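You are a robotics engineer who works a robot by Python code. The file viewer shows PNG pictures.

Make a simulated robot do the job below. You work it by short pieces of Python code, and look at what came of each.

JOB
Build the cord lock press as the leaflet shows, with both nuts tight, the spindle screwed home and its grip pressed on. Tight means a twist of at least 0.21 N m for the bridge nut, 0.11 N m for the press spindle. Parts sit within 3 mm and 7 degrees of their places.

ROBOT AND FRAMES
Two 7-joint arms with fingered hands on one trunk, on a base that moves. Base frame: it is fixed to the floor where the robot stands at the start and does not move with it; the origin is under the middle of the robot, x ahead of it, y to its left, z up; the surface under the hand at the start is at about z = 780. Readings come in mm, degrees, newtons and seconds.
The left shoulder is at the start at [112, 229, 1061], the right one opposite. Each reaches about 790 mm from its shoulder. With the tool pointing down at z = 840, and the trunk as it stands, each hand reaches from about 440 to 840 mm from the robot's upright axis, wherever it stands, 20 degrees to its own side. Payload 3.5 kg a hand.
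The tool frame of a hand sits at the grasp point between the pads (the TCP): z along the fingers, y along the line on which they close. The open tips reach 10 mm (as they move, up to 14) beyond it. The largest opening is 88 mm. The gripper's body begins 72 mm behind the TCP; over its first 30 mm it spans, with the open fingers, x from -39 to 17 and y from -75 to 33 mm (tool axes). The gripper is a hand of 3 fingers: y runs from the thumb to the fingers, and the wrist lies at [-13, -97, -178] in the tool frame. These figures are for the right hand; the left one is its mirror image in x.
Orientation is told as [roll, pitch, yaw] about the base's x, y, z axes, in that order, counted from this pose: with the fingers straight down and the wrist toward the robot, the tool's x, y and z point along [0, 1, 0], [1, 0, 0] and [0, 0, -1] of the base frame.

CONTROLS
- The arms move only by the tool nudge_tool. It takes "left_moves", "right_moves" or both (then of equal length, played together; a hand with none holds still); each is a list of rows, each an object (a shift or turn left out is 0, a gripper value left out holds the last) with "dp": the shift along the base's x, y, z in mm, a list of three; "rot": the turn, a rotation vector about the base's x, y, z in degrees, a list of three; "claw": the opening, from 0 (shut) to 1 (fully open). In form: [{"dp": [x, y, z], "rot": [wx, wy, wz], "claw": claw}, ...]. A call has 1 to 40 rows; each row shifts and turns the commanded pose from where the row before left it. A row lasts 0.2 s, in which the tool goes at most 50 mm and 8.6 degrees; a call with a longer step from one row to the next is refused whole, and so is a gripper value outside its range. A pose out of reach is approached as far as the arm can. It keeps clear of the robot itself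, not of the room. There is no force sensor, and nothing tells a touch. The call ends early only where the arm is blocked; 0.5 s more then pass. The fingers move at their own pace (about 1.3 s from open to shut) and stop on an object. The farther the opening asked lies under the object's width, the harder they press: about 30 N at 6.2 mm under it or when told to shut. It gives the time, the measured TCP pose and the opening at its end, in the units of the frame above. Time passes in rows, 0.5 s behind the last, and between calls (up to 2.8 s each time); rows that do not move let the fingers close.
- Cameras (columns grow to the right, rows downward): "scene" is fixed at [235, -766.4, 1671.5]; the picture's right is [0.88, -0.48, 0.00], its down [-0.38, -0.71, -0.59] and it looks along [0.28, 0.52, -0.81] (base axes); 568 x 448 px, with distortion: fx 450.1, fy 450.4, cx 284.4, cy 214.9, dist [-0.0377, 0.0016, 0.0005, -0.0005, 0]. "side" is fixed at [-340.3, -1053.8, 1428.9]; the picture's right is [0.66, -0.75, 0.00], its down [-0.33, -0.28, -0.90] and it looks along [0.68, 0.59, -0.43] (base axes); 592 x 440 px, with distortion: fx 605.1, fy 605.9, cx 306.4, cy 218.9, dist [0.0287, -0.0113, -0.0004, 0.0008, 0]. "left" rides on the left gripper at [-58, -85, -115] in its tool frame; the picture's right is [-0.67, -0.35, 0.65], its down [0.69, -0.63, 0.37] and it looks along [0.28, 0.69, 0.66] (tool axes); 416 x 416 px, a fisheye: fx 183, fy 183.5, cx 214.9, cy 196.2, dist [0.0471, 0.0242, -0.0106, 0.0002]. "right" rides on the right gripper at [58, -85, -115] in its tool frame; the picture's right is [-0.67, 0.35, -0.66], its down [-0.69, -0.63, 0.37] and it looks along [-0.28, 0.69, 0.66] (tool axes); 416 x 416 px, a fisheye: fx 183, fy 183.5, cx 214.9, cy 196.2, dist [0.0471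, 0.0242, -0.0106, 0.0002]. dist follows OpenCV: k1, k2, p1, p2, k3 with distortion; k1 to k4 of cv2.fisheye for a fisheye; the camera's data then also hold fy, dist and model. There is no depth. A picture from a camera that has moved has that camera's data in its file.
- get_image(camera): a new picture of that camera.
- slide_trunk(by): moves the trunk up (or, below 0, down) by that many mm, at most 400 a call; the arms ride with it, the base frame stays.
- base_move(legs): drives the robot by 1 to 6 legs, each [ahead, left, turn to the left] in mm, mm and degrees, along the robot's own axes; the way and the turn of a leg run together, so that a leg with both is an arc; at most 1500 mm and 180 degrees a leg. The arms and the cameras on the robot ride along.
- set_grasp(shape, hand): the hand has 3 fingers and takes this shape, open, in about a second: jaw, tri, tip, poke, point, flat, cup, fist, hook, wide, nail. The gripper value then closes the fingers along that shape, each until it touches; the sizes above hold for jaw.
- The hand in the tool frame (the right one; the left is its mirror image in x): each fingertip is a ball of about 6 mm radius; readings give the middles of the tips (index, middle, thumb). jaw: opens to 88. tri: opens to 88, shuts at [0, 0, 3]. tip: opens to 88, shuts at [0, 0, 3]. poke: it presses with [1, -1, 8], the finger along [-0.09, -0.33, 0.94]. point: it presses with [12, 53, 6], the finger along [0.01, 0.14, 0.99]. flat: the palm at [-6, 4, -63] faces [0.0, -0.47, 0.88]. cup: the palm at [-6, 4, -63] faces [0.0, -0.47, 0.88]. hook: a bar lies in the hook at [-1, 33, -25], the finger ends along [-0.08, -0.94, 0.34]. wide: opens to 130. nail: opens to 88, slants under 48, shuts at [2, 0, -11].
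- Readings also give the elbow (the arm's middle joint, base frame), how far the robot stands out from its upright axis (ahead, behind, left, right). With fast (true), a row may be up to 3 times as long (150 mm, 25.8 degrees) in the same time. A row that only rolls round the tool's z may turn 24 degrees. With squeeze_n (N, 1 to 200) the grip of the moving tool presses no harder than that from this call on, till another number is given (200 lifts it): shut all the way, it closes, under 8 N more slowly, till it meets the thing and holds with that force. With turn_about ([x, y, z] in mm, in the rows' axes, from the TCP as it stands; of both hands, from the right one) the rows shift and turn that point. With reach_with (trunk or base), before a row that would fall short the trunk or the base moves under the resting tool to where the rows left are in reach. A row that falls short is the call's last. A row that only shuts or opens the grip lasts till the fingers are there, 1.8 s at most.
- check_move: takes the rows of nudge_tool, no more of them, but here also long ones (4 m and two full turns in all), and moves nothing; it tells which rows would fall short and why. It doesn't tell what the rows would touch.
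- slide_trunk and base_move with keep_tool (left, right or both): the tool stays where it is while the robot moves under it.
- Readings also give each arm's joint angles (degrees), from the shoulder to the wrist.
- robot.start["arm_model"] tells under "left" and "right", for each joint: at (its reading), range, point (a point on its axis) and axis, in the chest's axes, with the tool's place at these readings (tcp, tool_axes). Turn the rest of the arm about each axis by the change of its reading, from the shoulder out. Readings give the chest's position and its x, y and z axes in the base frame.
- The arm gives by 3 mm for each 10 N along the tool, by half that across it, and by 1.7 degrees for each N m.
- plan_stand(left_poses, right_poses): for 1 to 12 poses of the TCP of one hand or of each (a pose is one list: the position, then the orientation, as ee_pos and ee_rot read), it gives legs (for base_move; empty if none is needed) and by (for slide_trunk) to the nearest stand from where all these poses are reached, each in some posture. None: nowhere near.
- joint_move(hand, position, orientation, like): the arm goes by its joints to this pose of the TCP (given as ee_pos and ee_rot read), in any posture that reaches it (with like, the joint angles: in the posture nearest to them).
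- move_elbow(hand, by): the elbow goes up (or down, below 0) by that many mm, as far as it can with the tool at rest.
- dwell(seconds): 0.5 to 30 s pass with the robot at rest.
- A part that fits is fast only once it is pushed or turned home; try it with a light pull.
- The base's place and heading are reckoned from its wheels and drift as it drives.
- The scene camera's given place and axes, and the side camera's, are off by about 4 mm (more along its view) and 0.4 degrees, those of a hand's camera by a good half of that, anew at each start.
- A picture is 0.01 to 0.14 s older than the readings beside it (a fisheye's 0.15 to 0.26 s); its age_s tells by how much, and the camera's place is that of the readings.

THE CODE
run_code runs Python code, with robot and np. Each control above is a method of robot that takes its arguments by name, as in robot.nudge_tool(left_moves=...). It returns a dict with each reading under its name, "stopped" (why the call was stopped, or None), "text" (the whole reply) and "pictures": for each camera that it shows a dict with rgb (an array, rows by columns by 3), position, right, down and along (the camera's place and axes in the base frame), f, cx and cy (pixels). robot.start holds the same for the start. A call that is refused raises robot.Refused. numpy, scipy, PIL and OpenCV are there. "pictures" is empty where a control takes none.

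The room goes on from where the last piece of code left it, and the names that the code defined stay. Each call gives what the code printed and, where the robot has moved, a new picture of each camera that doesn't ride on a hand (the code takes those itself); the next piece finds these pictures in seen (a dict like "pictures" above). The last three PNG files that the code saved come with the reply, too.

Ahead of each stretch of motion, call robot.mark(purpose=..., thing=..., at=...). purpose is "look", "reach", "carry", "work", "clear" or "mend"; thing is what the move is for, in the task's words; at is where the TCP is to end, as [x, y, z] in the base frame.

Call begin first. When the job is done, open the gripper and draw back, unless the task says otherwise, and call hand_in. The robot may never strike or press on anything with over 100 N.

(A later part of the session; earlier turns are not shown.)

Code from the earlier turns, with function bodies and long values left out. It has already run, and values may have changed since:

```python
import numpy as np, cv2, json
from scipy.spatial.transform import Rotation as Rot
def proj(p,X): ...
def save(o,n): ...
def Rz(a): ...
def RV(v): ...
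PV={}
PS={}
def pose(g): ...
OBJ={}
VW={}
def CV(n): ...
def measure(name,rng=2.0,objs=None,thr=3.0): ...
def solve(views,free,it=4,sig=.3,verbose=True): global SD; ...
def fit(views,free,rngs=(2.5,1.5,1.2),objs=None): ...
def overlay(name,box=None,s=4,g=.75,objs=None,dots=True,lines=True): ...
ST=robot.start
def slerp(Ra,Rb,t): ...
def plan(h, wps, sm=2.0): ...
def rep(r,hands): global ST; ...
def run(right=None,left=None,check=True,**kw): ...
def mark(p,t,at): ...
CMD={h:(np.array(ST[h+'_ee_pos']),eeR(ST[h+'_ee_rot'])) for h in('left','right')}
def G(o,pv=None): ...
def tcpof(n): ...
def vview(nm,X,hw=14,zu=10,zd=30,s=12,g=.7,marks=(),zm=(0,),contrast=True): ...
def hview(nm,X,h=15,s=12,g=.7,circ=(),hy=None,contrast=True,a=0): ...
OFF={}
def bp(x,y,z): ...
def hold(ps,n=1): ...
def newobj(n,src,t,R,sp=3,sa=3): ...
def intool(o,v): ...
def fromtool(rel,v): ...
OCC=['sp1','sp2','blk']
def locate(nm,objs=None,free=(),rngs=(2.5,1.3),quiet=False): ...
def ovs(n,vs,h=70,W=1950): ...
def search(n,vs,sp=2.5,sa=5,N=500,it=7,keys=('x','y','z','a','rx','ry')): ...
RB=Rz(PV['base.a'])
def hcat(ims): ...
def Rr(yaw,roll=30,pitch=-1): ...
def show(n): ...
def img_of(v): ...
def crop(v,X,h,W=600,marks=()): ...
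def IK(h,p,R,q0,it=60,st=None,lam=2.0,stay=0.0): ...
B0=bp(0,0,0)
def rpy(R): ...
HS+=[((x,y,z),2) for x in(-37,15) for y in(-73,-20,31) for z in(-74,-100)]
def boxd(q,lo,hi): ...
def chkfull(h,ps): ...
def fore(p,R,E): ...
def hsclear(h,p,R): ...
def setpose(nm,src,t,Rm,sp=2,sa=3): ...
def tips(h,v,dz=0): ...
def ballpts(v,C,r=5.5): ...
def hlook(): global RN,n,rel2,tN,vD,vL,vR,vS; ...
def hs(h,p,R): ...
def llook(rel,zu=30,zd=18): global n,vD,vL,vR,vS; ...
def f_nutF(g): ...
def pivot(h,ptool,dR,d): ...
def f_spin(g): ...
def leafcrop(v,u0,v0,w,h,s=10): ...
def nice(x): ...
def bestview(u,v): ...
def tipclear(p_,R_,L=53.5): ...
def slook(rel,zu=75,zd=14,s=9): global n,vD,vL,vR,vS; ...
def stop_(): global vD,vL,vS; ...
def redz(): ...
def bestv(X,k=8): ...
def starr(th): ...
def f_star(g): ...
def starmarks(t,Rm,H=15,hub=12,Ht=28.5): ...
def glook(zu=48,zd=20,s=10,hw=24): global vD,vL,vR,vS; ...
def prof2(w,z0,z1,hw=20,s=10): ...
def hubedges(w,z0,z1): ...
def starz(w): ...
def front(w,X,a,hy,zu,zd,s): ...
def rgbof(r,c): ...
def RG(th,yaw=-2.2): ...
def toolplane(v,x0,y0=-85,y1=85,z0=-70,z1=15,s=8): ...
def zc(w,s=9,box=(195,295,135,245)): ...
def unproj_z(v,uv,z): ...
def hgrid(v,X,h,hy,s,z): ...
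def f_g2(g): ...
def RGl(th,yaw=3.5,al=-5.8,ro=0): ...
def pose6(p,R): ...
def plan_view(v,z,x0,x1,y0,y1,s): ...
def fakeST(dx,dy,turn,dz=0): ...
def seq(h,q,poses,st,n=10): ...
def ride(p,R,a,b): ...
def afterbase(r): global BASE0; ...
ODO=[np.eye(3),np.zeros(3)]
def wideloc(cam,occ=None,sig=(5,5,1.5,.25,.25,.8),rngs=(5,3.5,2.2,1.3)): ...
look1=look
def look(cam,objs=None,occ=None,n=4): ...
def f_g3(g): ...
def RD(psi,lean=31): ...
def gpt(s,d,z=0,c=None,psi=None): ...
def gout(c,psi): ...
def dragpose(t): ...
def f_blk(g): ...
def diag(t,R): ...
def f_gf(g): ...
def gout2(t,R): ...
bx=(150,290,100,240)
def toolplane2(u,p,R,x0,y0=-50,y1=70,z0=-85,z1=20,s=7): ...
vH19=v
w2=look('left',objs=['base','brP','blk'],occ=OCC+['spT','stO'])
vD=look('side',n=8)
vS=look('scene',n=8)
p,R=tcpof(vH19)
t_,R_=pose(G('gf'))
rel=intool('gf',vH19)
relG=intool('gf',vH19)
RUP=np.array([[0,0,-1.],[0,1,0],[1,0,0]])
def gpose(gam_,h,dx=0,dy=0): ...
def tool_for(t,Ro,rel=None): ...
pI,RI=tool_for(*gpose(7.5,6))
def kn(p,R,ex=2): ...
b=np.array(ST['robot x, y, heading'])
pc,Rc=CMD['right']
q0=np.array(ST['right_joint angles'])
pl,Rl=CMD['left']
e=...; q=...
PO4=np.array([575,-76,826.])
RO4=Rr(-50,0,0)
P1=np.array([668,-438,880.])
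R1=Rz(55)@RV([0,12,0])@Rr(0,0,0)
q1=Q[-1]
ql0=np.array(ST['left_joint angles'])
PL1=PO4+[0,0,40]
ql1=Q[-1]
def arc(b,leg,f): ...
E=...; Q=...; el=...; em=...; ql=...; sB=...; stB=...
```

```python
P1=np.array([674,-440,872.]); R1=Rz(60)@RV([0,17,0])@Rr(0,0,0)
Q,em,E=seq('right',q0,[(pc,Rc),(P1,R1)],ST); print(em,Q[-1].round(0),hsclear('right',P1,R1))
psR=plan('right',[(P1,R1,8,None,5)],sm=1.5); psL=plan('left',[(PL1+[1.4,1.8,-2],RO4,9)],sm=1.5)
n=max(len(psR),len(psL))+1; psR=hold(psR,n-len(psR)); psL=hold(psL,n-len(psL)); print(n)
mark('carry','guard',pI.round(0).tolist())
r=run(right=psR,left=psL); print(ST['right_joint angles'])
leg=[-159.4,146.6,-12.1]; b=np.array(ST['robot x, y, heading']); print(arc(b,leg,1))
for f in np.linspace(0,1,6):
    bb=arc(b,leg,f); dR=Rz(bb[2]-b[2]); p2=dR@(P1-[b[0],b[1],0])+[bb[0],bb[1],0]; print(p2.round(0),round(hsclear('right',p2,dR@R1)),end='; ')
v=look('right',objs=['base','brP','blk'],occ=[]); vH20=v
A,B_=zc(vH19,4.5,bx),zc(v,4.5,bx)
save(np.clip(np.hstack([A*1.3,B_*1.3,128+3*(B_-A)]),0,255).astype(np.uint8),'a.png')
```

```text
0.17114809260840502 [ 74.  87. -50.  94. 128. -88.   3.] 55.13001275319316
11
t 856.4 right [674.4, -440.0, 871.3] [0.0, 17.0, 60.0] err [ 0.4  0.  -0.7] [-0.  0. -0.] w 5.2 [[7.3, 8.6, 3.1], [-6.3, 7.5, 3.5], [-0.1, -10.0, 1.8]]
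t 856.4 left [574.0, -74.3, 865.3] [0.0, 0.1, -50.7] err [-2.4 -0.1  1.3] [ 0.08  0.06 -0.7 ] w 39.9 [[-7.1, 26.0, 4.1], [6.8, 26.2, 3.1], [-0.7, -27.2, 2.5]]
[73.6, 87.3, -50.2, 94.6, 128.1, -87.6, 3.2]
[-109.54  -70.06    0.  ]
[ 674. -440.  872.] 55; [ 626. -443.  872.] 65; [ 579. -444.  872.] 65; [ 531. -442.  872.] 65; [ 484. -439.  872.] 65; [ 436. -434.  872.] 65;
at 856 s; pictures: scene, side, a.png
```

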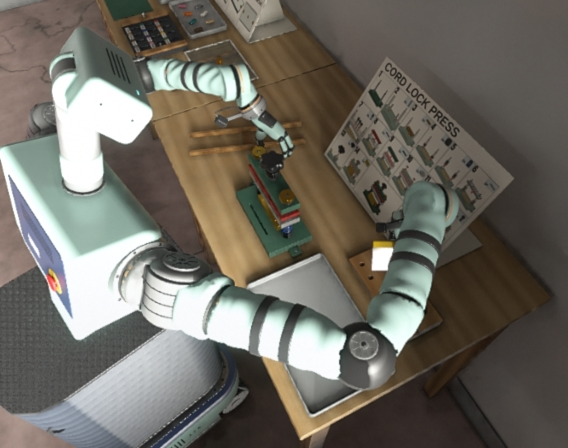

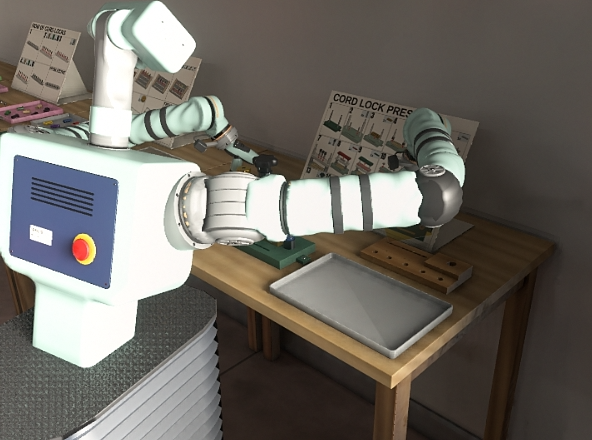

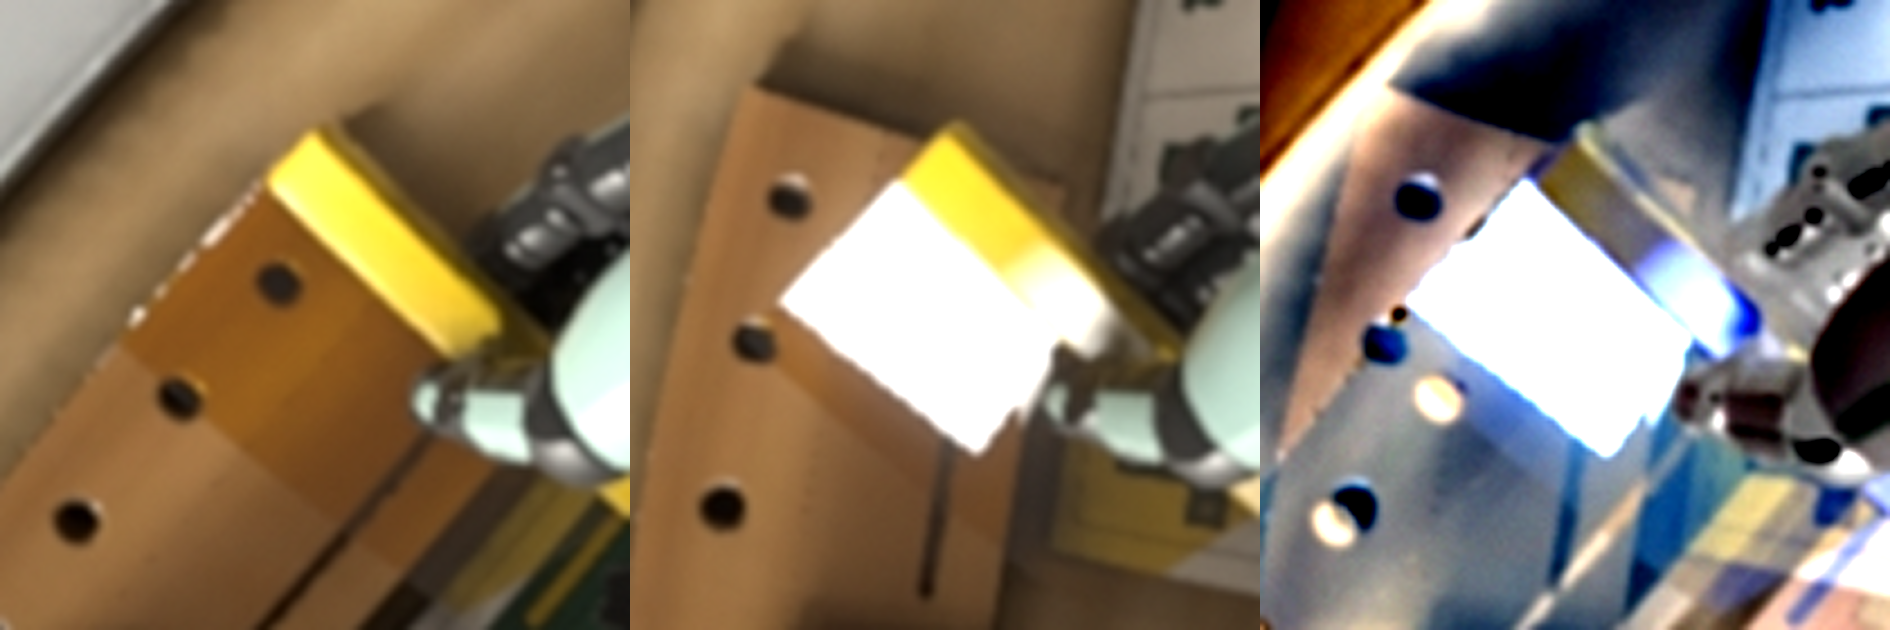

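```python
import inspect
from PIL import Image
a=robot.get_image(camera='right'); b=robot.get_image(camera='scene'); c=robot.get_image(camera='left')
def getrgb(x,cam):
    return x['pictures'][cam]['rgb'] if 'pictures' in x else x['rgb']
A=getrgb(a,'right'); Bs=getrgb(b,'scene'); C=getrgb(c,'left')
import cv2
im=np.hstack([cv2.resize(A,(624,624),interpolation=cv2.INTER_CUBIC),cv2.resize(Bs,(791,624),interpolation=cv2.INTER_CUBIC),cv2.resize(C,(560,624),interpolation=cv2.INTER_CUBIC)])
Image.fromarray(im).save('now.png')
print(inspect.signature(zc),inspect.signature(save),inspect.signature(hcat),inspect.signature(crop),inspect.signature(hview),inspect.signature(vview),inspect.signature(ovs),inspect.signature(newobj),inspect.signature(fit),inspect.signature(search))
print(bx)
```

```text
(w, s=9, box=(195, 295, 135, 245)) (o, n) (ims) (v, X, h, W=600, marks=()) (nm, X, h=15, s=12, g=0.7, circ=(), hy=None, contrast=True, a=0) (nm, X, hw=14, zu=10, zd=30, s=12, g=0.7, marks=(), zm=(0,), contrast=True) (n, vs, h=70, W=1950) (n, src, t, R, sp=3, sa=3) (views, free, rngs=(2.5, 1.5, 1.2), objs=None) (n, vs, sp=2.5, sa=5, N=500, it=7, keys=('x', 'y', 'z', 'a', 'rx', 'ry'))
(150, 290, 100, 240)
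at 856 s; pictures: now.png
```

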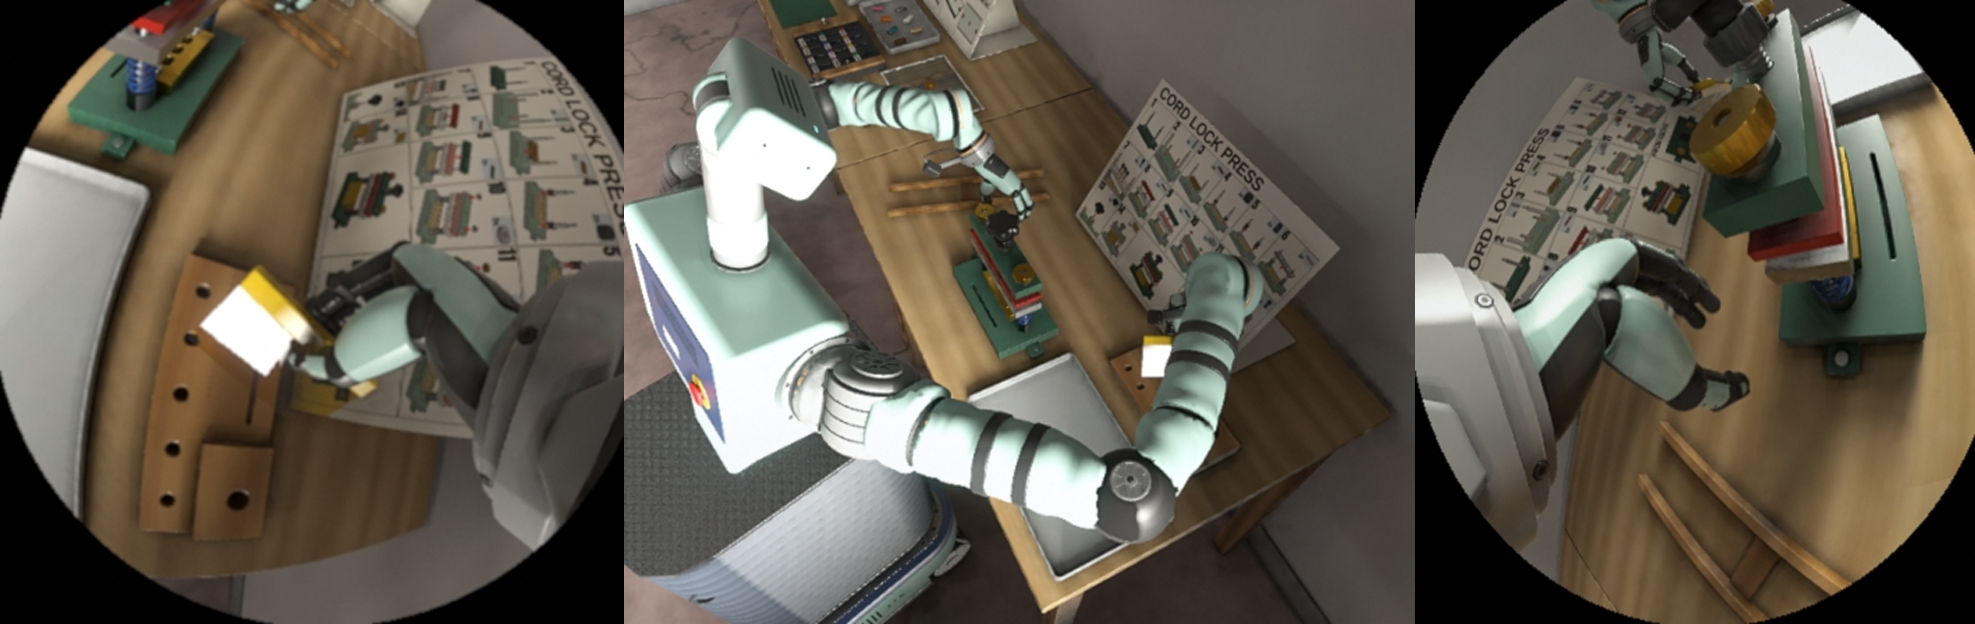

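```python
robot.mark(purpose='carry',thing='guard',at=[469,-191,861])
keepL=CMD['left']
r=robot.base_move(legs=[[-159.4,146.6,-12.1]],keep_tool='left')
afterbase(r)
CMD['left']=keepL
print(r['text'])
print(CMD)
```

```text
t 861.2 left [578.3, -83.0, 867.0] [-0.1, -0.2, -51.0] err [156.19 -22.44   3.  ] [-0.22 -0.03 11.7 ] w 39.9 [[-7.1, 26.0, 4.1], [6.8, 26.2, 3.1], [-0.7, -27.2, 2.5]]
t 861.2 right [436.8, -441.8, 870.9] [0.0, 16.9, 47.3] err [-0.1  -2.93 -1.1 ] [ 0.07 -0.07 -0.  ] w 5.3 [[7.6, 7.8, 3.0], [-6.6, 7.4, 3.5], [-0.1, -10.0, 1.8]]
[-105.   -69.7   -0.6] None
t: 861.2
left_ee_pos: [578.3, -83.0, 867.0]
left_ee_rot: [-0.1, -0.2, -51.0]
left_grip_width: 39.9
left_shape: tri
left_fingertips: [[-7.1, 26.0, 4.1], [6.8, 26.2, 3.1], [-0.7, -27.2, 2.5]]
left_joint angles: [92.1, 29.5, -49.0, 63.1, 94.4, -78.2, 18.7]
left_elbow: [316.1, 192.5, 990.9]
right_ee_pos: [436.8, -441.8, 870.9]
right_ee_rot: [0.0, 16.9, 47.3]
right_grip_width: 5.3
right_shape: tri
right_fingertips: [[7.6, 7.8, 3.0], [-6.6, 7.4, 3.5], [-0.1, -10.0, 1.8]]
right_joint angles: [73.7, 87.4, -50.2, 94.7, 128.1, -87.6, 3.3]
right_elbow: [143.5, -577.3, 1059.8]
trunk travel left (down, up): [-121.0, 333.0]
robot x, y, heading: [-105.0, -69.7, -0.6]
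stands out: [730.0, 262.0, 342.0, 571.0]
chest position: [-43.7, -72.4, 1033.9]
chest axes: [[0.9564, -0.0088, -0.292], [0.0097, 1.0, 0.0015], [0.292, -0.0043, 0.9564]]
{'left': (array([576.4, -74.2, 864. ]), array([[ 0.77,  0.64,  0.  ],
       [ 0.64, -0.77,  0.  ],
       [ 0.  ,  0.  , -1.  ]])), 'right': (array([ 436.9 , -438.87,  872.  ]), array([[-0.73,  0.65, -0.2 ],
       [ 0.68,  0.7 , -0.21],
       [-0.  , -0.29, -0.96]]))}
at 861 s; pictures: scene, side
```

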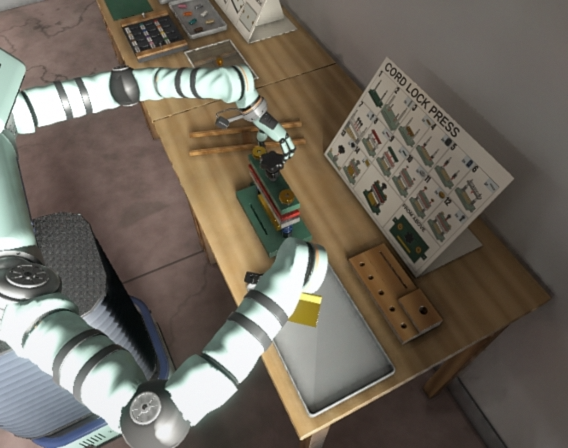

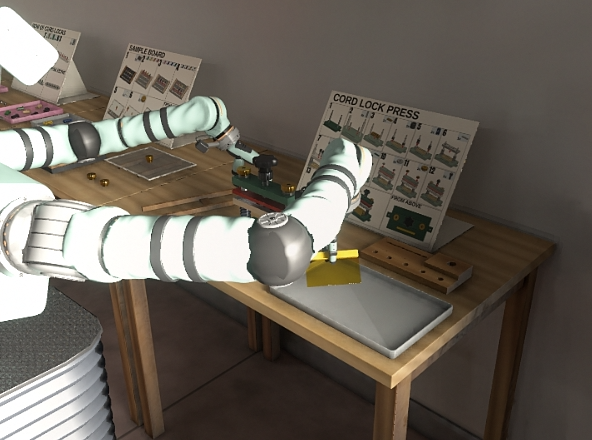

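```python
wl=wideloc('left',occ=OCC+['spT','stO'],sig=(8,8,2,.3,.3,1.0),rngs=(9,6,4,2.5,1.3))
print(wl,[round(PV['%s.%d'%(wl,i)],2) for i in range(6)],tcpof(wl),OFF['left'])
wr=wideloc('right',sig=(8,8,2,.3,.3,1.0),rngs=(9,6,4,2.5,1.3))
print(wr,[round(PV['%s.%d'%(wr,i)],2) for i in range(6)],tcpof(wr),OFF['right'])
ovs('ov.png',[wl,wr],h=120)
```

```text
{'left716': (196, 0.17)}
left716 res [-3.34  1.7  -1.03  0.2   0.2  -0.05] true [575.9  -81.65 866.39] off [-0.5  -7.45  2.39] [-0.03  0.19 -0.96]
left716 [np.float64(-3.34), np.float64(1.7), np.float64(-1.03), np.float64(0.2), np.float64(0.2), np.float64(-0.05)] (array([575.9 , -81.65, 866.39]), array([[ 0.78,  0.63, -0.  ],
       [ 0.63, -0.78, -0.  ],
       [-0.  , -0.  , -1.  ]])) (array([-0.5 , -7.45,  2.39]), array([[ 1.  ,  0.02,  0.  ],
       [-0.02,  1.  ,  0.  ],
       [-0.  , -0.  ,  1.  ]]))
{'right717': (222, 0.26)}
right717 res [-1.99  0.94 -1.23 -0.05 -0.21 -0.13] true [ 437.17 -441.16  870.27] off [ 0.27 -2.29 -1.73] [ 0.05 -0.24  0.02]
right717 [np.float64(-1.99), np.float64(0.94), np.float64(-1.23), np.float64(-0.05), np.float64(-0.21), np.float64(-0.13)] (array([ 437.17, -441.16,  870.27]), array([[-0.74,  0.65, -0.19],
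       [ 0.68,  0.7 , -0.21],
       [-0.  , -0.29, -0.96]])) (array([ 0.27, -2.29, -1.73]), array([[ 1., -0., -0.],
       [ 0.,  1., -0.],
       [ 0.,  0.,  1.]]))
Traceback (most recent call last):
  File "code401", line 5, in <module>
    ovs('ov.png',[wl,wr],h=120)
    ~~~^^^^^^^^^^^^^^^^^^^^^^^^
  File "code54", line 33, in ovs
    t=pose(G(n))[0];px=min(W//len(vs),900);o=[]
      ~~~~^^^^^^
KeyError: 'x'
at 861 s; pictures: none, as the robot has not moved
```

```python
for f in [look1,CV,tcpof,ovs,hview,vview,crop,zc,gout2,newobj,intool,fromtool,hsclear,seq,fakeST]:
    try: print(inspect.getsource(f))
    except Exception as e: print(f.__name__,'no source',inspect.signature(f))
print(PO4,rpy(RO4),pI,rpy(RI))
print(HS)
```

```text
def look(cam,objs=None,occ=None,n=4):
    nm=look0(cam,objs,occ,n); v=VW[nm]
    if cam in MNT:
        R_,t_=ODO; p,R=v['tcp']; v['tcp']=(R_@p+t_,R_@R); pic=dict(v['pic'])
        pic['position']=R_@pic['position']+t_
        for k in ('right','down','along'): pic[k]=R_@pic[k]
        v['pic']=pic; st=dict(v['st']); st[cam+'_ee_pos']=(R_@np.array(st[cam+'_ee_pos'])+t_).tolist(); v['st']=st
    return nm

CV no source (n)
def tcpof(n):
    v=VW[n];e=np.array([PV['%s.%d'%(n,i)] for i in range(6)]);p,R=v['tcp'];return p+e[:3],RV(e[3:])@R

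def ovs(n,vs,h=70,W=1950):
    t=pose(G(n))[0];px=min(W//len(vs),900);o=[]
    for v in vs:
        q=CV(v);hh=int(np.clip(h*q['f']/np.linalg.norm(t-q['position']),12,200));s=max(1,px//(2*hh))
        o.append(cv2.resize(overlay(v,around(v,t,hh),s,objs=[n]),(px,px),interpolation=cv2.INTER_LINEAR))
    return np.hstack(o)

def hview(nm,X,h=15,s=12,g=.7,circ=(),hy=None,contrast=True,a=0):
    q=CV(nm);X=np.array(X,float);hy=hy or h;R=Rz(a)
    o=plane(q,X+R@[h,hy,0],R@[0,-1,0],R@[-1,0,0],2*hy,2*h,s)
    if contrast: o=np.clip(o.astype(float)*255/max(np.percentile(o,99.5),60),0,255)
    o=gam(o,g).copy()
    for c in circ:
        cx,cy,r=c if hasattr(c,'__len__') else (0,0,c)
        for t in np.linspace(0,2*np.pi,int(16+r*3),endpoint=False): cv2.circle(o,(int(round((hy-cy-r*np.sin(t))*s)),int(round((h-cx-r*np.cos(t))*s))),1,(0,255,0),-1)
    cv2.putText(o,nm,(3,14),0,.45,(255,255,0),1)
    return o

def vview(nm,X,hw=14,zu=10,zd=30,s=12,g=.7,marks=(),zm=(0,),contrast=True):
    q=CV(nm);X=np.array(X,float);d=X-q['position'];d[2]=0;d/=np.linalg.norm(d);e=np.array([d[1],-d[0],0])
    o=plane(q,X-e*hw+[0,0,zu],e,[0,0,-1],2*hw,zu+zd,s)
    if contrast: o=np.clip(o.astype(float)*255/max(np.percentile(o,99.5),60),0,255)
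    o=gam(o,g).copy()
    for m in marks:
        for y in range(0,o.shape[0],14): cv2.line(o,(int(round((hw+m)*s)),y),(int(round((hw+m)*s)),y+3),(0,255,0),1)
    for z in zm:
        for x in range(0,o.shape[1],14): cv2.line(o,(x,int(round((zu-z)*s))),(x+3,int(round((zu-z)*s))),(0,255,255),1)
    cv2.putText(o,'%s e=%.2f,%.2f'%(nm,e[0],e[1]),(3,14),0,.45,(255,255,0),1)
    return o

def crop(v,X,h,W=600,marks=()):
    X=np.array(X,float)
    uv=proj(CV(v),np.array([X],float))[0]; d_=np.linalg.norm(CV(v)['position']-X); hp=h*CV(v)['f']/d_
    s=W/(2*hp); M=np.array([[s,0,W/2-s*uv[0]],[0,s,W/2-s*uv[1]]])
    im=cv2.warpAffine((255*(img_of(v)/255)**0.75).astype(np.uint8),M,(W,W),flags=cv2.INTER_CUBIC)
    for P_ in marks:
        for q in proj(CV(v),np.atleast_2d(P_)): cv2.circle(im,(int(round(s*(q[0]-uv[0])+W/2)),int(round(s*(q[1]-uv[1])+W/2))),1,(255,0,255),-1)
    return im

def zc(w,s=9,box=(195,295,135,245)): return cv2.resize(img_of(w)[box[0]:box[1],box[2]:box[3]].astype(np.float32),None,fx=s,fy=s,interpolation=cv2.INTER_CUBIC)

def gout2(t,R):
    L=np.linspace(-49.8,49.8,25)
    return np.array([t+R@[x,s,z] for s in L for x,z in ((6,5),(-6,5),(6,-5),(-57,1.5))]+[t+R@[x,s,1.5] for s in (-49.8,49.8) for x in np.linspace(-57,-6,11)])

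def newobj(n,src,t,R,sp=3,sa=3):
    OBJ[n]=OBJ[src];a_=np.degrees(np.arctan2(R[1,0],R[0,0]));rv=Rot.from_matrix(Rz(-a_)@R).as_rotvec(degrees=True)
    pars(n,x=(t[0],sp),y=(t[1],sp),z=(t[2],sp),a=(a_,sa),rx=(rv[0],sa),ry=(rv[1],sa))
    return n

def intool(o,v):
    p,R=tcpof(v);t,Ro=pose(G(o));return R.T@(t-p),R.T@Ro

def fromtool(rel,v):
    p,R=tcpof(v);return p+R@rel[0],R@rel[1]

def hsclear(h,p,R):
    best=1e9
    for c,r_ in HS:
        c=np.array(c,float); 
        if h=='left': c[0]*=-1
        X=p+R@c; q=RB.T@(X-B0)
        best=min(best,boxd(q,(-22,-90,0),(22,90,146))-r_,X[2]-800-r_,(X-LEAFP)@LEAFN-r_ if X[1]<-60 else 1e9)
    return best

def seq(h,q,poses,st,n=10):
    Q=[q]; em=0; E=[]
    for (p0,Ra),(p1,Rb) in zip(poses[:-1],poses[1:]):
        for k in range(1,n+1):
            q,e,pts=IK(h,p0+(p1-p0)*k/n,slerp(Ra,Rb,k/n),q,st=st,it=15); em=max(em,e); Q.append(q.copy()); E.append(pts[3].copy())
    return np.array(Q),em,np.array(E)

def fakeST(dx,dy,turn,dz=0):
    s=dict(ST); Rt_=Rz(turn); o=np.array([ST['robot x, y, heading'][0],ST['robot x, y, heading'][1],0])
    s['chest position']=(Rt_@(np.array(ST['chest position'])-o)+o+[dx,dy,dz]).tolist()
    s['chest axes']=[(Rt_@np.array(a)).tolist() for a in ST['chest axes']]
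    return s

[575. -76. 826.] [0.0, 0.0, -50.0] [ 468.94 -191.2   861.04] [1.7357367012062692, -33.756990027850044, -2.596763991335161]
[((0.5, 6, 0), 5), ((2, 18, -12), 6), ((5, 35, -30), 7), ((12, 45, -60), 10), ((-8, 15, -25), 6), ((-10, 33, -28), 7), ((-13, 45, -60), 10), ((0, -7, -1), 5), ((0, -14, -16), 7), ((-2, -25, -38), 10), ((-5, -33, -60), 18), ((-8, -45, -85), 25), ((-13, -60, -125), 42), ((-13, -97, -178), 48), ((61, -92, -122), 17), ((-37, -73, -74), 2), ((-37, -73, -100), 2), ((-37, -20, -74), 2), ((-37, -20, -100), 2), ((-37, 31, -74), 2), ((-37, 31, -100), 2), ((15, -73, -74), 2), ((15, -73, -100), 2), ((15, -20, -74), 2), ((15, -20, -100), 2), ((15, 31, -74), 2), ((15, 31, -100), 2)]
at 861 s; pictures: none, as the robot has not moved
```

```python
ODO[1]=ODO[1]+np.array([-2.6,1.3,-1.1])
def Rfrom(rp): return Rot.from_euler('xyz',rp,degrees=True).as_matrix()@np.array([[0,1,0],[1,0,0],[0,0,-1.]]).T
print(np.round(rpy(Rfrom([1.7357,-33.757,-2.5968])),2))
CMD['left']=(np.array([578.3,-83.0,867.0]),Rfrom([0,0,-51.0]))
CMD['right']=(np.array([436.9,-441.8,872.0]),CMD['right'][1])
OFF['left']=(np.array([-2.4,1.35,-0.6]),np.eye(3)); OFF['right']=(np.array([0.3,0.6,-1.7]),np.eye(3))
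p0,R0_=CMD['right']
def pathR(hov=10):
    oR=OFF['right'][0]
    return plan('right',[(np.array([452,-335,895.]),slerp(R0_,RI,0.8),20,None,6),(pI+[-18,-70,16]-oR,RI,18),(pI+[-6,0,hov]-oR,RI,14)])
psR=pathR()
print(len(psR))
def gclear(p,R):
    t,Ro=p+R@relG[0],R@relG[1]
    pts=gout2(t,Ro); q=(pts-B0)@RB
    d=min(min(boxd(x,(-22,-90,0),(22,90,146)) for x in q),1e9)
    return round(d,1), round(pts[:,2].min()-803.9,1)
for p,R,_ in psR: print(np.round(p),np.round(rpy(R)),gclear(p+OFF['right'][0],R),round(hsclear('right',p+OFF['right'][0],R),1))
print(chkfull('right',psR))
```

```text
[  1.74 -33.76  -2.6 ]
21
[ 437. -439.  873.] [-0. 16. 46.] (np.float64(141.6), np.float64(29.9)) 64.3
[ 438. -431.  874.] [-2. 13. 43.] (np.float64(132.4), np.float64(28.9)) 66.3
[ 440. -420.  877.] [-3.  9. 39.] (np.float64(119.6), np.float64(27.7)) 69.2
[ 442. -408.  879.] [-4.  4. 35.] (np.float64(107.0), np.float64(26.9)) 72.0
[ 443. -397.  882.] [-4.  0. 31.] (np.float64(94.8), np.float64(26.7)) 69.3
[ 445. -386.  884.] [-5. -4. 27.] (np.float64(82.9), np.float64(26.9)) 62.2
[ 446. -375.  886.] [-5. -9. 23.] (np.float64(71.7), np.float64(27.7)) 55.2
[ 448. -363.  889.] [ -5. -13.  19.] (np.float64(61.2), np.float64(29.1)) 48.6
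[ 450. -352.  891.] [ -4. -17.  15.] (np.float64(51.9), np.float64(31.0)) 42.7
[ 451. -340.  893.] [ -3. -22.  11.] (np.float64(44.4), np.float64(32.9)) 37.1
[ 452. -326.  893.] [ -2. -25.   8.] (np.float64(39.9), np.float64(32.7)) 29.6
[ 452. -310.  889.] [ -1. -27.   5.] (np.float64(37.6), np.float64(30.1)) 22.2
[ 451. -292.  886.] [ -0. -30.   2.] (np.float64(36.9), np.float64(26.9)) 16.8
[ 451. -275.  882.] [  1. -32.  -0.] (np.float64(37.3), np.float64(24.0)) 18.5
[ 452. -260.  879.] [  1. -33.  -2.] (np.float64(36.3), np.float64(21.8)) 19.3
[ 453. -245.  877.] [  2. -34.  -3.] (np.float64(34.8), np.float64(20.4)) 18.4
[ 456. -232.  876.] [  2. -34.  -3.] (np.float64(33.0), np.float64(19.2)) 16.6
[ 458. -218.  875.] [  2. -34.  -3.] (np.float64(31.2), np.float64(18.1)) 14.8
[ 460. -205.  874.] [  2. -34.  -3.] (np.float64(29.4), np.float64(16.9)) 13.0
[ 462. -195.  873.] [  2. -34.  -3.] (np.float64(28.2), np.float64(16.1)) 11.8
[ 463. -192.  873.] [  2. -34.  -3.] (np.float64(27.7), np.float64(15.8)) 11.3
every row is in reach
right fingertips at the last pose, as now bent (base frame): [[471.0, -184.0, 874.0], [470.0, -198.0, 873.0], [455.0, -190.0, 865.0]]
at 861 s; pictures: scene, side
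```

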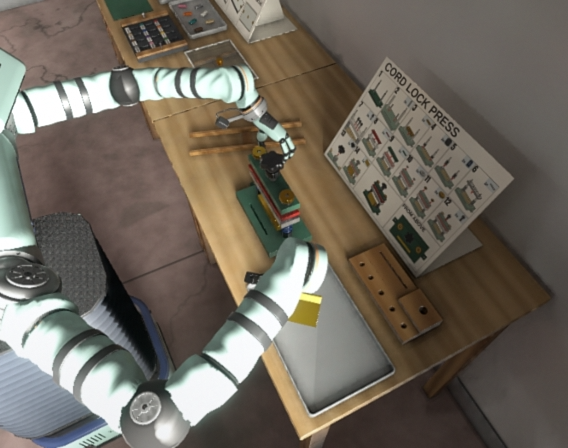

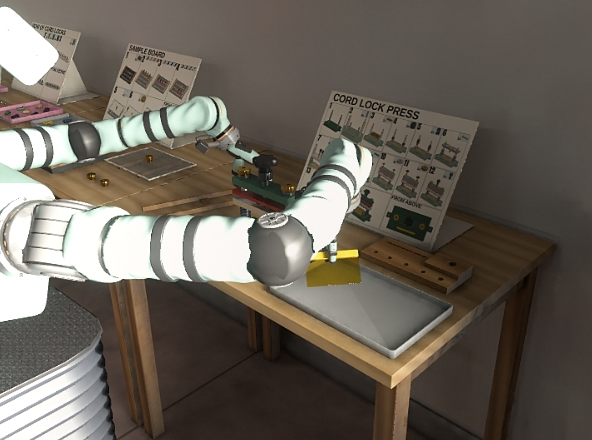

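```python
d0=np.abs(zc(wr,4.5,bx)-zc(vH19,4.5,bx)).mean()
mark('carry','guard',pI)
r=run(right=hold(psR,3))
rep(r,['right'])
vR1=look('right',objs=['base','brP']); locate(vR1,rngs=(4,2.5,1.3))
vL1=look('left',objs=['base','brP'],occ=OCC+['spT','stO']); locate(vL1,rngs=(4,2.5,1.3))
t,Ro=fromtool(relG,vR1); print(t,RB.T@(t-Ro@[57,0,0]-B0))
save(hcat([crop(vR1,t-[0,0,25],90,950,marks=[gout2(t,Ro)]),crop(vL1,t-[0,0,25],70,950,marks=[gout2(t,Ro)])]),'a.png')
```

```text
t 866.1 right [461.5, -191.6, 871.7] [1.7, -33.8, -2.5] err [-1.14  0.2  -1.04] [-0.03 -0.04  0.08] w 5.2 [[7.6, 7.8, 3.0], [-6.6, 7.4, 3.5], [0.7, -9.0, 1.8]]
t 866.1 right [461.5, -191.6, 871.7] [1.7, -33.8, -2.5] err [-1.14  0.2  -1.04] [-0.03 -0.04  0.08] w 5.2 [[7.6, 7.8, 3.0], [-6.6, 7.4, 3.5], [0.7, -9.0, 1.8]]
{'right718': (111, 0.19)}
right718 res [ 2.2  -0.35  1.1   0.01 -0.05 -0.27] true [ 462.49 -190.55  872.3 ] off [-0.15  1.25 -0.43] [ 0.01 -0.01 -0.01]
{'left719': (183, 0.13)}
left719 res [-0.58 -0.49  1.56  0.19  0.07 -0.  ] true [576.4  -81.34 866.88] off [-1.9   1.66 -0.12] [-0.03  0.05  0.07]
[ 459.53 -189.79  877.65] [-48.67   0.41  17.27]
at 866 s; pictures: scene, side, a.png
```

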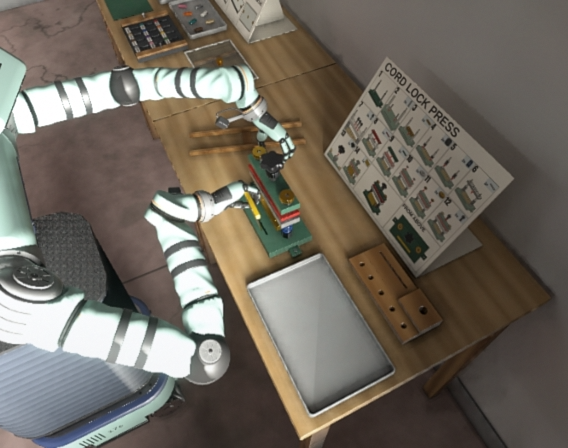

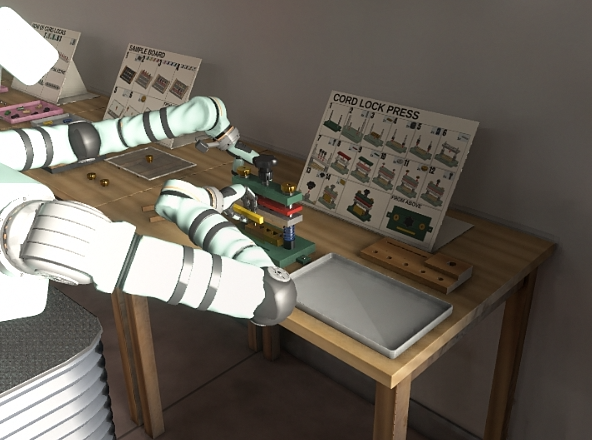

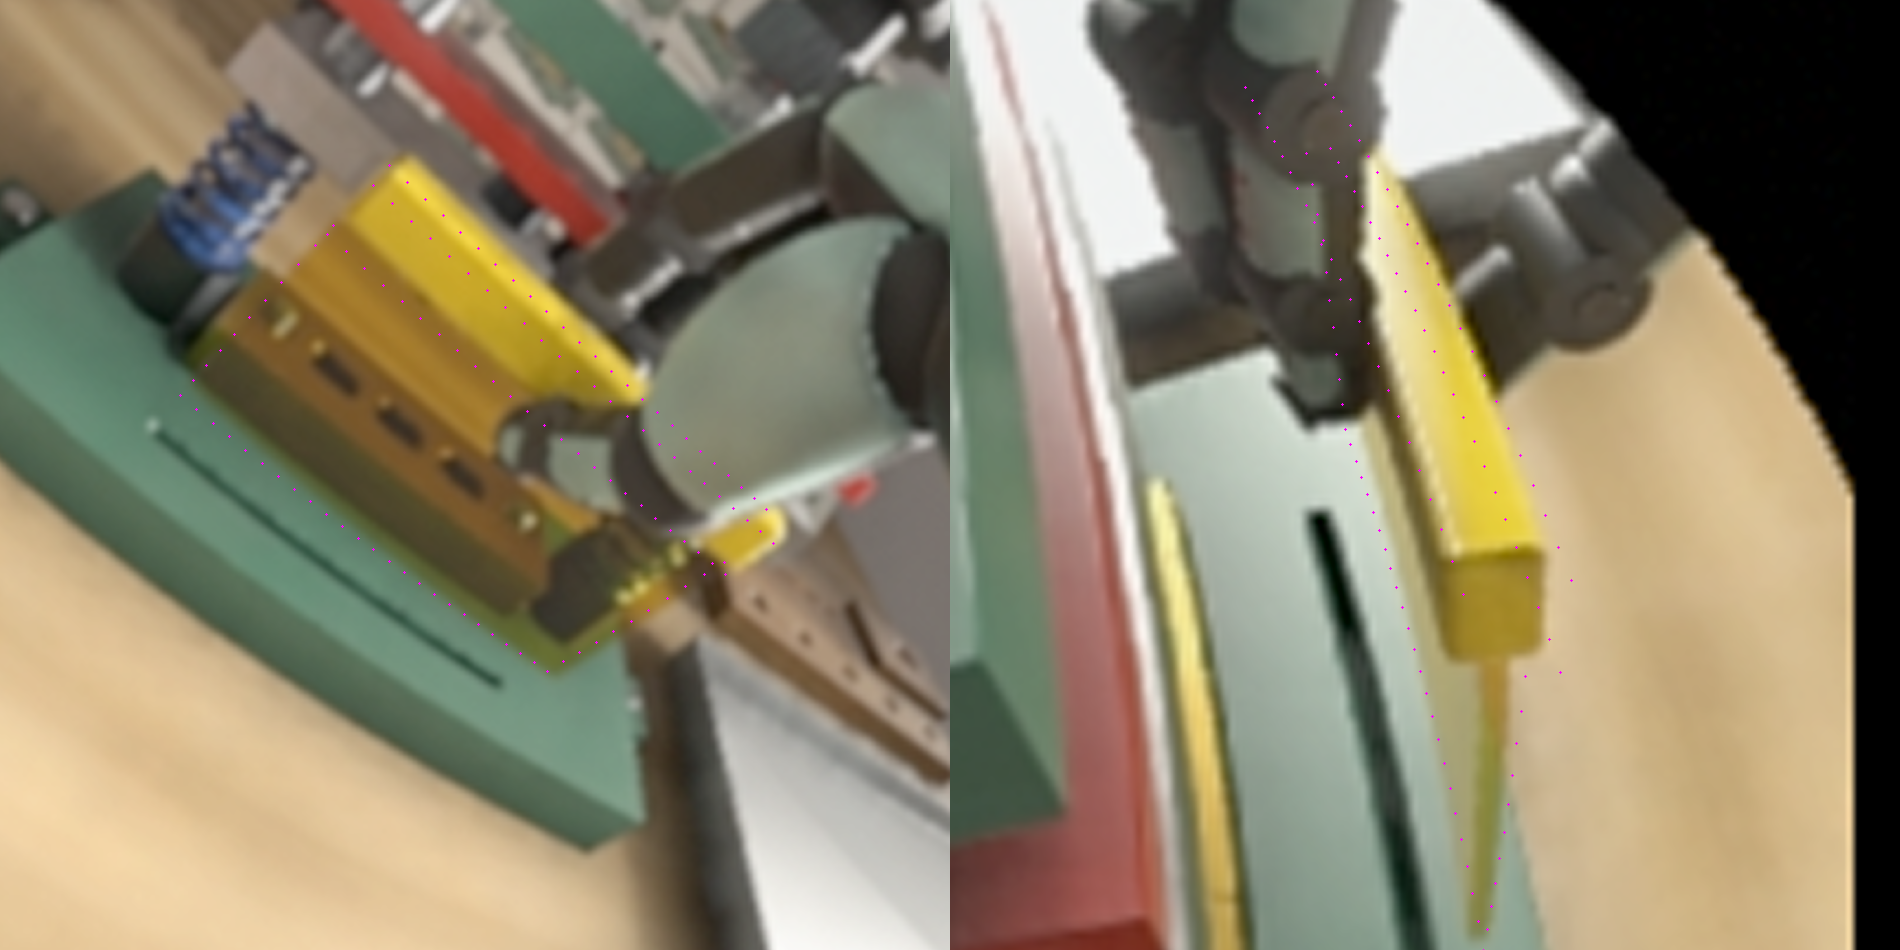

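```python
o=OBJ['gf']
print(type(o), (o.keys() if hasattr(o,'keys') else len(o)))
if hasattr(o,'keys'):
    for k,v in o.items(): print(k,type(v),np.shape(v) if not isinstance(v,(list,tuple)) else len(v), (v if np.size(v)<40 else '') if not isinstance(v,(list,tuple)) else '')
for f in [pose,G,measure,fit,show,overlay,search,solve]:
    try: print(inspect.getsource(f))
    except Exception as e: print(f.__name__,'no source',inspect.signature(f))
print(RUP)
```

```text
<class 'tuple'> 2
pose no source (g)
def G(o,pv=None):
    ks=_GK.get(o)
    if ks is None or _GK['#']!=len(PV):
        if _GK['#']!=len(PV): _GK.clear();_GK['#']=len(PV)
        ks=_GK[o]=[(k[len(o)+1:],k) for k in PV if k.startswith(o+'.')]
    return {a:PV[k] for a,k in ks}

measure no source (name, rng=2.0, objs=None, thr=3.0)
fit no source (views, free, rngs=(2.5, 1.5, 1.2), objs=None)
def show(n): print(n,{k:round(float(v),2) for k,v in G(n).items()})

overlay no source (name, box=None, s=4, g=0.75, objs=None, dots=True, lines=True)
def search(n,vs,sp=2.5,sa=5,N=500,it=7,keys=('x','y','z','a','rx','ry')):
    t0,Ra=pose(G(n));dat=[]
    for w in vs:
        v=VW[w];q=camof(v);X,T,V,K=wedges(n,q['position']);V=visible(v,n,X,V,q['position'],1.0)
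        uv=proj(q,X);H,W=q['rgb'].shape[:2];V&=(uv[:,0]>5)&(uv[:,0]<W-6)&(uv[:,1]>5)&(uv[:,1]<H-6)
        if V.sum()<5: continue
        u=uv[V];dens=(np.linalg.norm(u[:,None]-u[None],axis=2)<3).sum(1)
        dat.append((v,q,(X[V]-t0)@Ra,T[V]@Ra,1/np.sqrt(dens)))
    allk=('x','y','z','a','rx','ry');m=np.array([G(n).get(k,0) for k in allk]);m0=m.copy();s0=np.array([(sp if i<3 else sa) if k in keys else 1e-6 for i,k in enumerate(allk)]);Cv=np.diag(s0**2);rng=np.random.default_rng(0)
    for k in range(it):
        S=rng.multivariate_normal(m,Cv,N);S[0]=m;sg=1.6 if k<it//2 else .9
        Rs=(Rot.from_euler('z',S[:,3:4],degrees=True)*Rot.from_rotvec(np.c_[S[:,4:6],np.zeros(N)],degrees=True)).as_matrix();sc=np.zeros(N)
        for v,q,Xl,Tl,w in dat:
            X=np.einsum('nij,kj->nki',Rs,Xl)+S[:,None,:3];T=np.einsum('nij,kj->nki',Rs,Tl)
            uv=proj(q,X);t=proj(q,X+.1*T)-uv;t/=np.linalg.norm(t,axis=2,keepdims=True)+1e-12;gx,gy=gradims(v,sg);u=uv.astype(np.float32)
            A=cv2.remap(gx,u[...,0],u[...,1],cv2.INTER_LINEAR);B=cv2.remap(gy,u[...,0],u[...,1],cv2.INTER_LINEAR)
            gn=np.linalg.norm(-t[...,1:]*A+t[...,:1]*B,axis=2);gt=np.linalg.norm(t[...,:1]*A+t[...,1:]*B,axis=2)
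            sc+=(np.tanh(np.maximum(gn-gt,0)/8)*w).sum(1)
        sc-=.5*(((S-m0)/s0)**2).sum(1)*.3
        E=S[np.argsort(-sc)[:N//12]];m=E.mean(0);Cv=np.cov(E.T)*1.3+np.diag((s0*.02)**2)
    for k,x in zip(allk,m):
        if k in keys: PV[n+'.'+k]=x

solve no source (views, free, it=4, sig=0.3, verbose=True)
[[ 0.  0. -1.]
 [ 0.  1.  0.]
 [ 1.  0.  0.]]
at 866 s; pictures: none, as the robot has not moved
```

```python
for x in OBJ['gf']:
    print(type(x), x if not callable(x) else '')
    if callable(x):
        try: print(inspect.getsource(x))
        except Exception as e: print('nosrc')
def zoomgrid(v,box,s,step=5,g=0.75):
    x0,x1,y0,y1=box
    im=(255*(img_of(v)/255)**g).astype(np.float32)
    M=np.array([[s,0,-s*x0],[0,s,-s*y0]],float)
    o=np.clip(cv2.warpAffine(im,M,(int((x1-x0)*s),int((y1-y0)*s)),flags=cv2.INTER_CUBIC),0,255).astype(np.uint8)
    for x in range(x0,x1,step*2):
        cv2.putText(o,str(x),(int((x-x0)*s)+2,12),0,.4,(255,0,255),1); cv2.line(o,(int((x-x0)*s),0),(int((x-x0)*s),8),(255,0,255),1)
    for y in range(y0,y1,step*2):
        cv2.putText(o,str(y),(2,int((y-y0)*s)+12),0,.4,(255,0,255),1); cv2.line(o,(0,int((y-y0)*s)),(8,int((y-y0)*s)),(255,0,255),1)
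    return o
print(proj(CV(vL1),gout2(t,Ro)).min(0),proj(CV(vL1),gout2(t,Ro)).max(0))
print(proj(CV(vR1),gout2(t,Ro)).min(0),proj(CV(vR1),gout2(t,Ro)).max(0))
```

```text
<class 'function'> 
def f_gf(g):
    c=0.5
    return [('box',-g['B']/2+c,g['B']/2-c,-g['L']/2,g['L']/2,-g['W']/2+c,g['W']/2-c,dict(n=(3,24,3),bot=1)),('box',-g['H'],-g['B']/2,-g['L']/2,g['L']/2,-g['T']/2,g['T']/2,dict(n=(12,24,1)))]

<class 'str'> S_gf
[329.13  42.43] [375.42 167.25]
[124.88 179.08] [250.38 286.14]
at 866 s; pictures: none, as the robot has not moved
```

```python
print(G('S_gf'))
A=zoomgrid(vL1,(320,390,35,175),9); B=zoomgrid(vR1,(110,260,160,300),9)
save(hcat([A,B]),'a.png'); print(A.shape,B.shape)
```

```text
{'B': np.float64(12.000847619009607), 'L': np.float64(99.87117733050135), 'W': np.float64(10.002630479337784), 'H': np.float64(57.15399794079348), 'T': np.float64(2.9993194655391995)}
(1260, 630, 3) (1260, 1350, 3)
at 866 s; pictures: a.png
```

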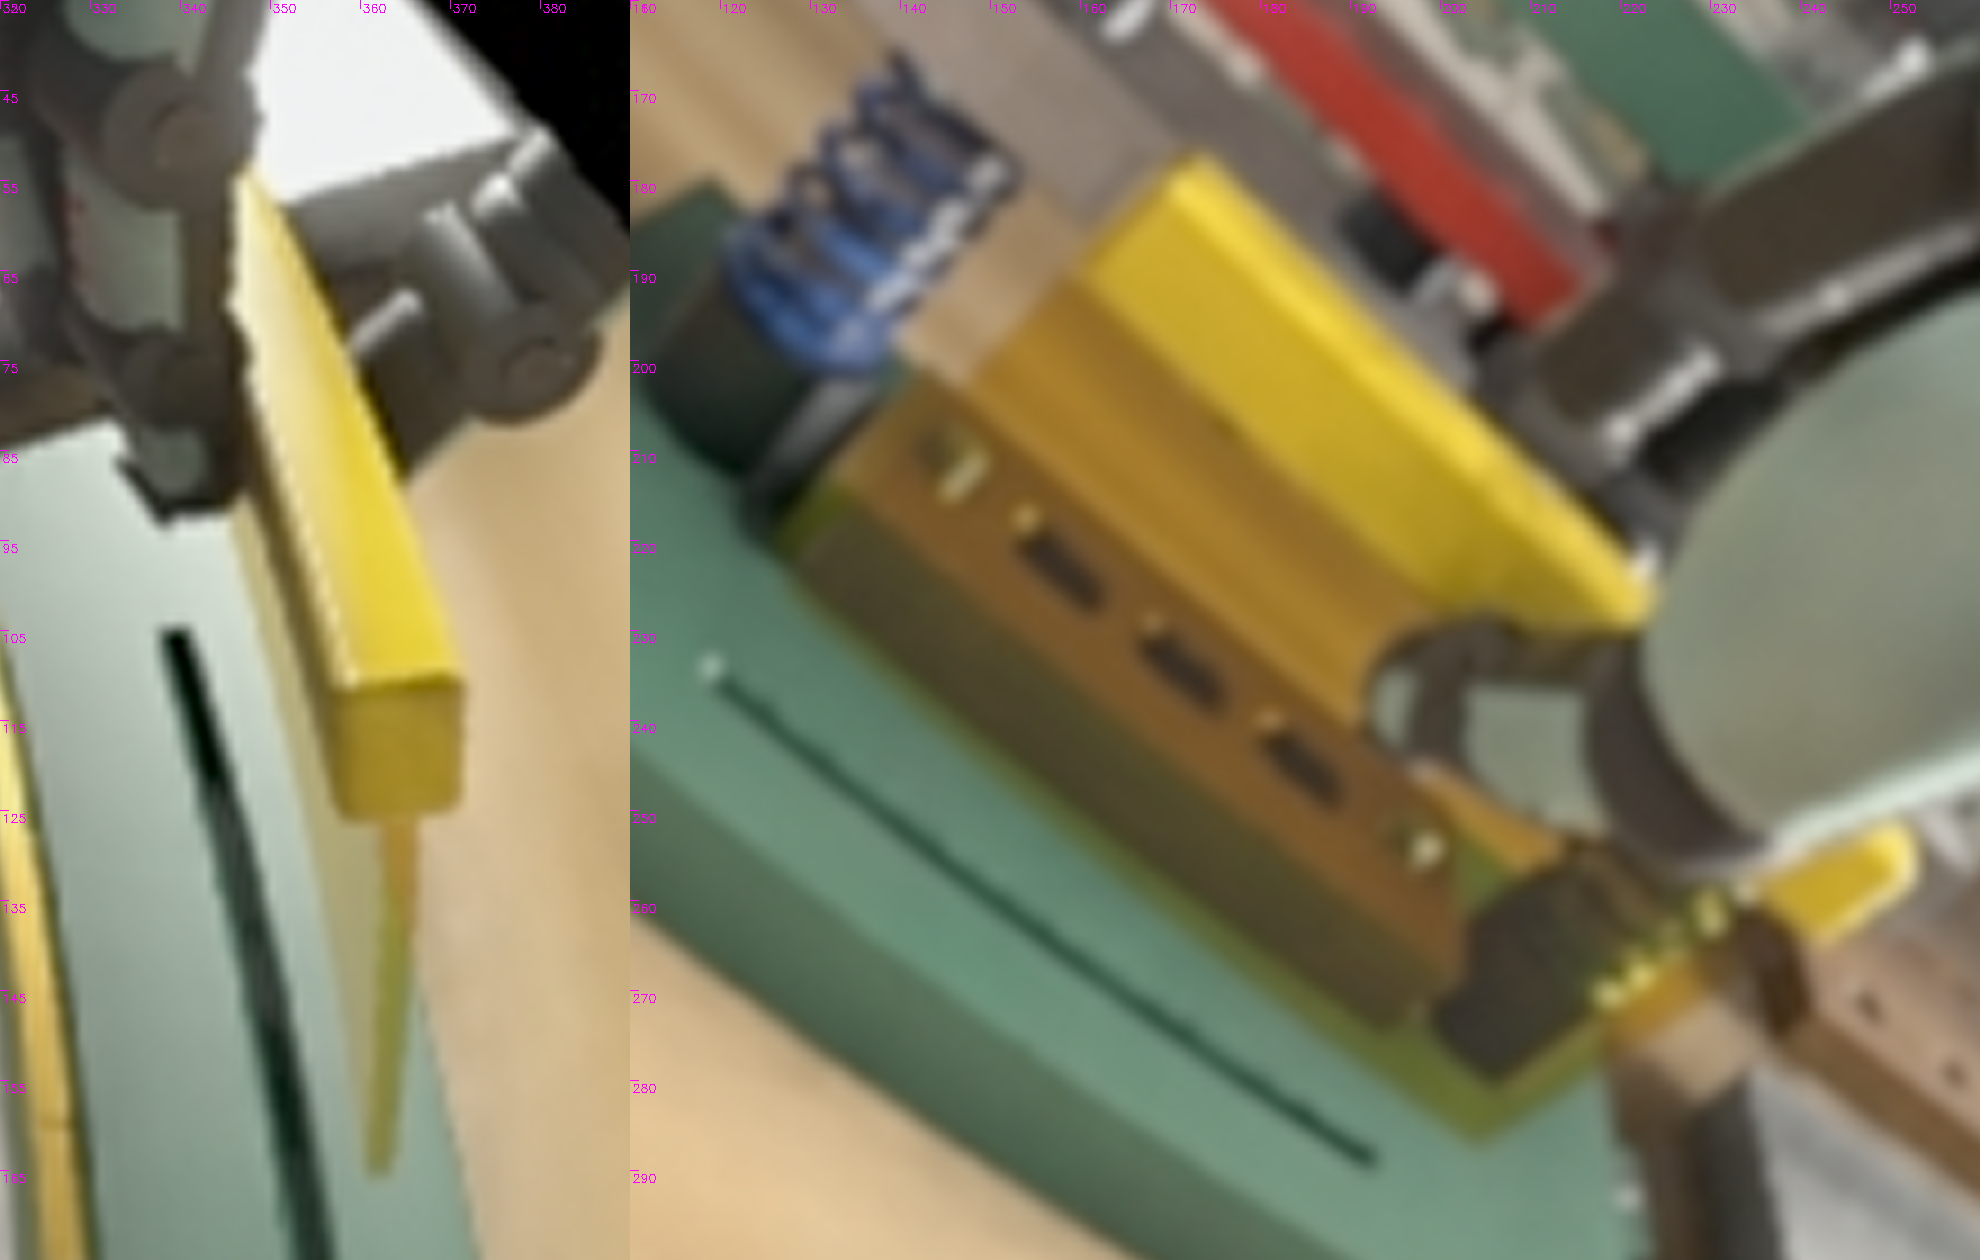

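```python
from scipy.optimize import least_squares
def f_gu(g):
    c=0.2
    return [('box',-g['W']/2+c,g['W']/2-c,-g['L']/2,g['L']/2,-g['B']/2+c,g['B']/2-c,dict(n=(4,24,4),bot=1)),('box',-g['T']/2,g['T']/2,-g['L']/2,g['L']/2,-g['H'],-g['B']/2,dict(n=(1,24,12),bot=1))]
OBJ['gu0']=(f_gu,'S_gf')
Lh=49.93
obs=[(vL1,(5,Lh,6),(357.4,111.1)),(vL1,(-5,Lh,6),(371.7,110.0)),(vL1,(-5,Lh,-6),(371.1,124.8)),(vL1,(5,Lh,-6),(357.4,126.1)),(vL1,(0,Lh,-57.15),(362,165.6)),(vL1,(-5,-Lh,6),(347.8,53.3)),
(vR1,(-5,Lh,6),(170.2,180)),(vR1,(-5,Lh,-6),(160,189.1)),(vR1,(-1.5,Lh,-57.15),(126.1,220)),(vR1,(-1.5,-Lh,-57.15),(204.2,287.6)),(vR1,(-5,-Lh,-6),(242.2,265)),(vR1,(-5,-Lh,6),(252.8,256.7))]
def res(x):
    R=RB@RV(x[3:]); return np.concatenate([proj(CV(v),np.array([x[:3]+R@np.array(X)]))[0]-uv for v,X,uv in obs])
s=least_squares(res,np.r_[t,0,-7.5,0]); print(s.x, np.round(s.fun.reshape(-1,2),1).tolist())
tg=s.x[:3]; Rg=RB@RV(s.x[3:])
def gstat(tg,Rg):
    e=[RB.T@(tg+Rg@[0,y,-57.15]-B0) for y in (Lh,-Lh)]
    print('bar',np.round(RB.T@(tg-B0),2),'rv',np.round(Rot.from_matrix(RB.T@Rg).as_rotvec(degrees=True),2),'tipL',np.round(e[0],2),'tipR',np.round(e[1],2))
gstat(tg,Rg)
newobj('gu1','gu0',tg,Rg,sp=1.5,sa=2)
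def gout3(t,R):
    L=np.linspace(-Lh,Lh,25)
    return np.array([t+R@[x,s,z] for s in L for x,z in ((5,6),(-5,6),(-5,-6),(5,-6),(-1.5,-57.15),(1.5,-57.15))]+[t+R@[x,s,z] for s in (-Lh,Lh) for x in (-1.5,1.5) for z in np.linspace(-57,-6,11)])
def slotpts(w=2.05,l=51):
    return np.array([bp(-42.2+a,y,0) for a in (-w,w) for y in np.linspace(-l,l,18)])
def zg(v,box,s,marks=()):
    o=zoomgrid(v,box,s)
    for k,P_ in enumerate(marks):
        for q in proj(CV(v),np.atleast_2d(P_)): cv2.circle(o,(int(round((q[0]-box[0])*s)),int(round((q[1]-box[2])*s))),2,[(255,0,255),(0,255,255),(255,0,0)][k%3],-1)
    return o
save(hcat([zg(vL1,(320,390,45,185),9,[gout3(tg,Rg),slotpts()]),zg(vR1,(110,260,160,300),9,[gout3(tg,Rg),slotpts()])]),'a.png')
```

```text
[ 459.03 -189.59  879.7     2.68   -7.19   -2.38] [[-0.6, 0.7], [1.2, 0.2], [0.7, -0.4], [-0.6, -0.4], [-1.8, 2.2], [-6.1, -11.3], [-0.3, -1.5], [-0.6, -0.7], [-0.6, 2.2], [-3.8, -0.6], [-2.2, 2.2], [-2.2, 4.1]]
bar [-56.62   0.58  75.82] rv [ 2.68 -7.19 -2.38] tipL [-47.5   52.92  21.64] tipR [-51.35 -46.74  16.72]
at 866 s; pictures: a.png
```

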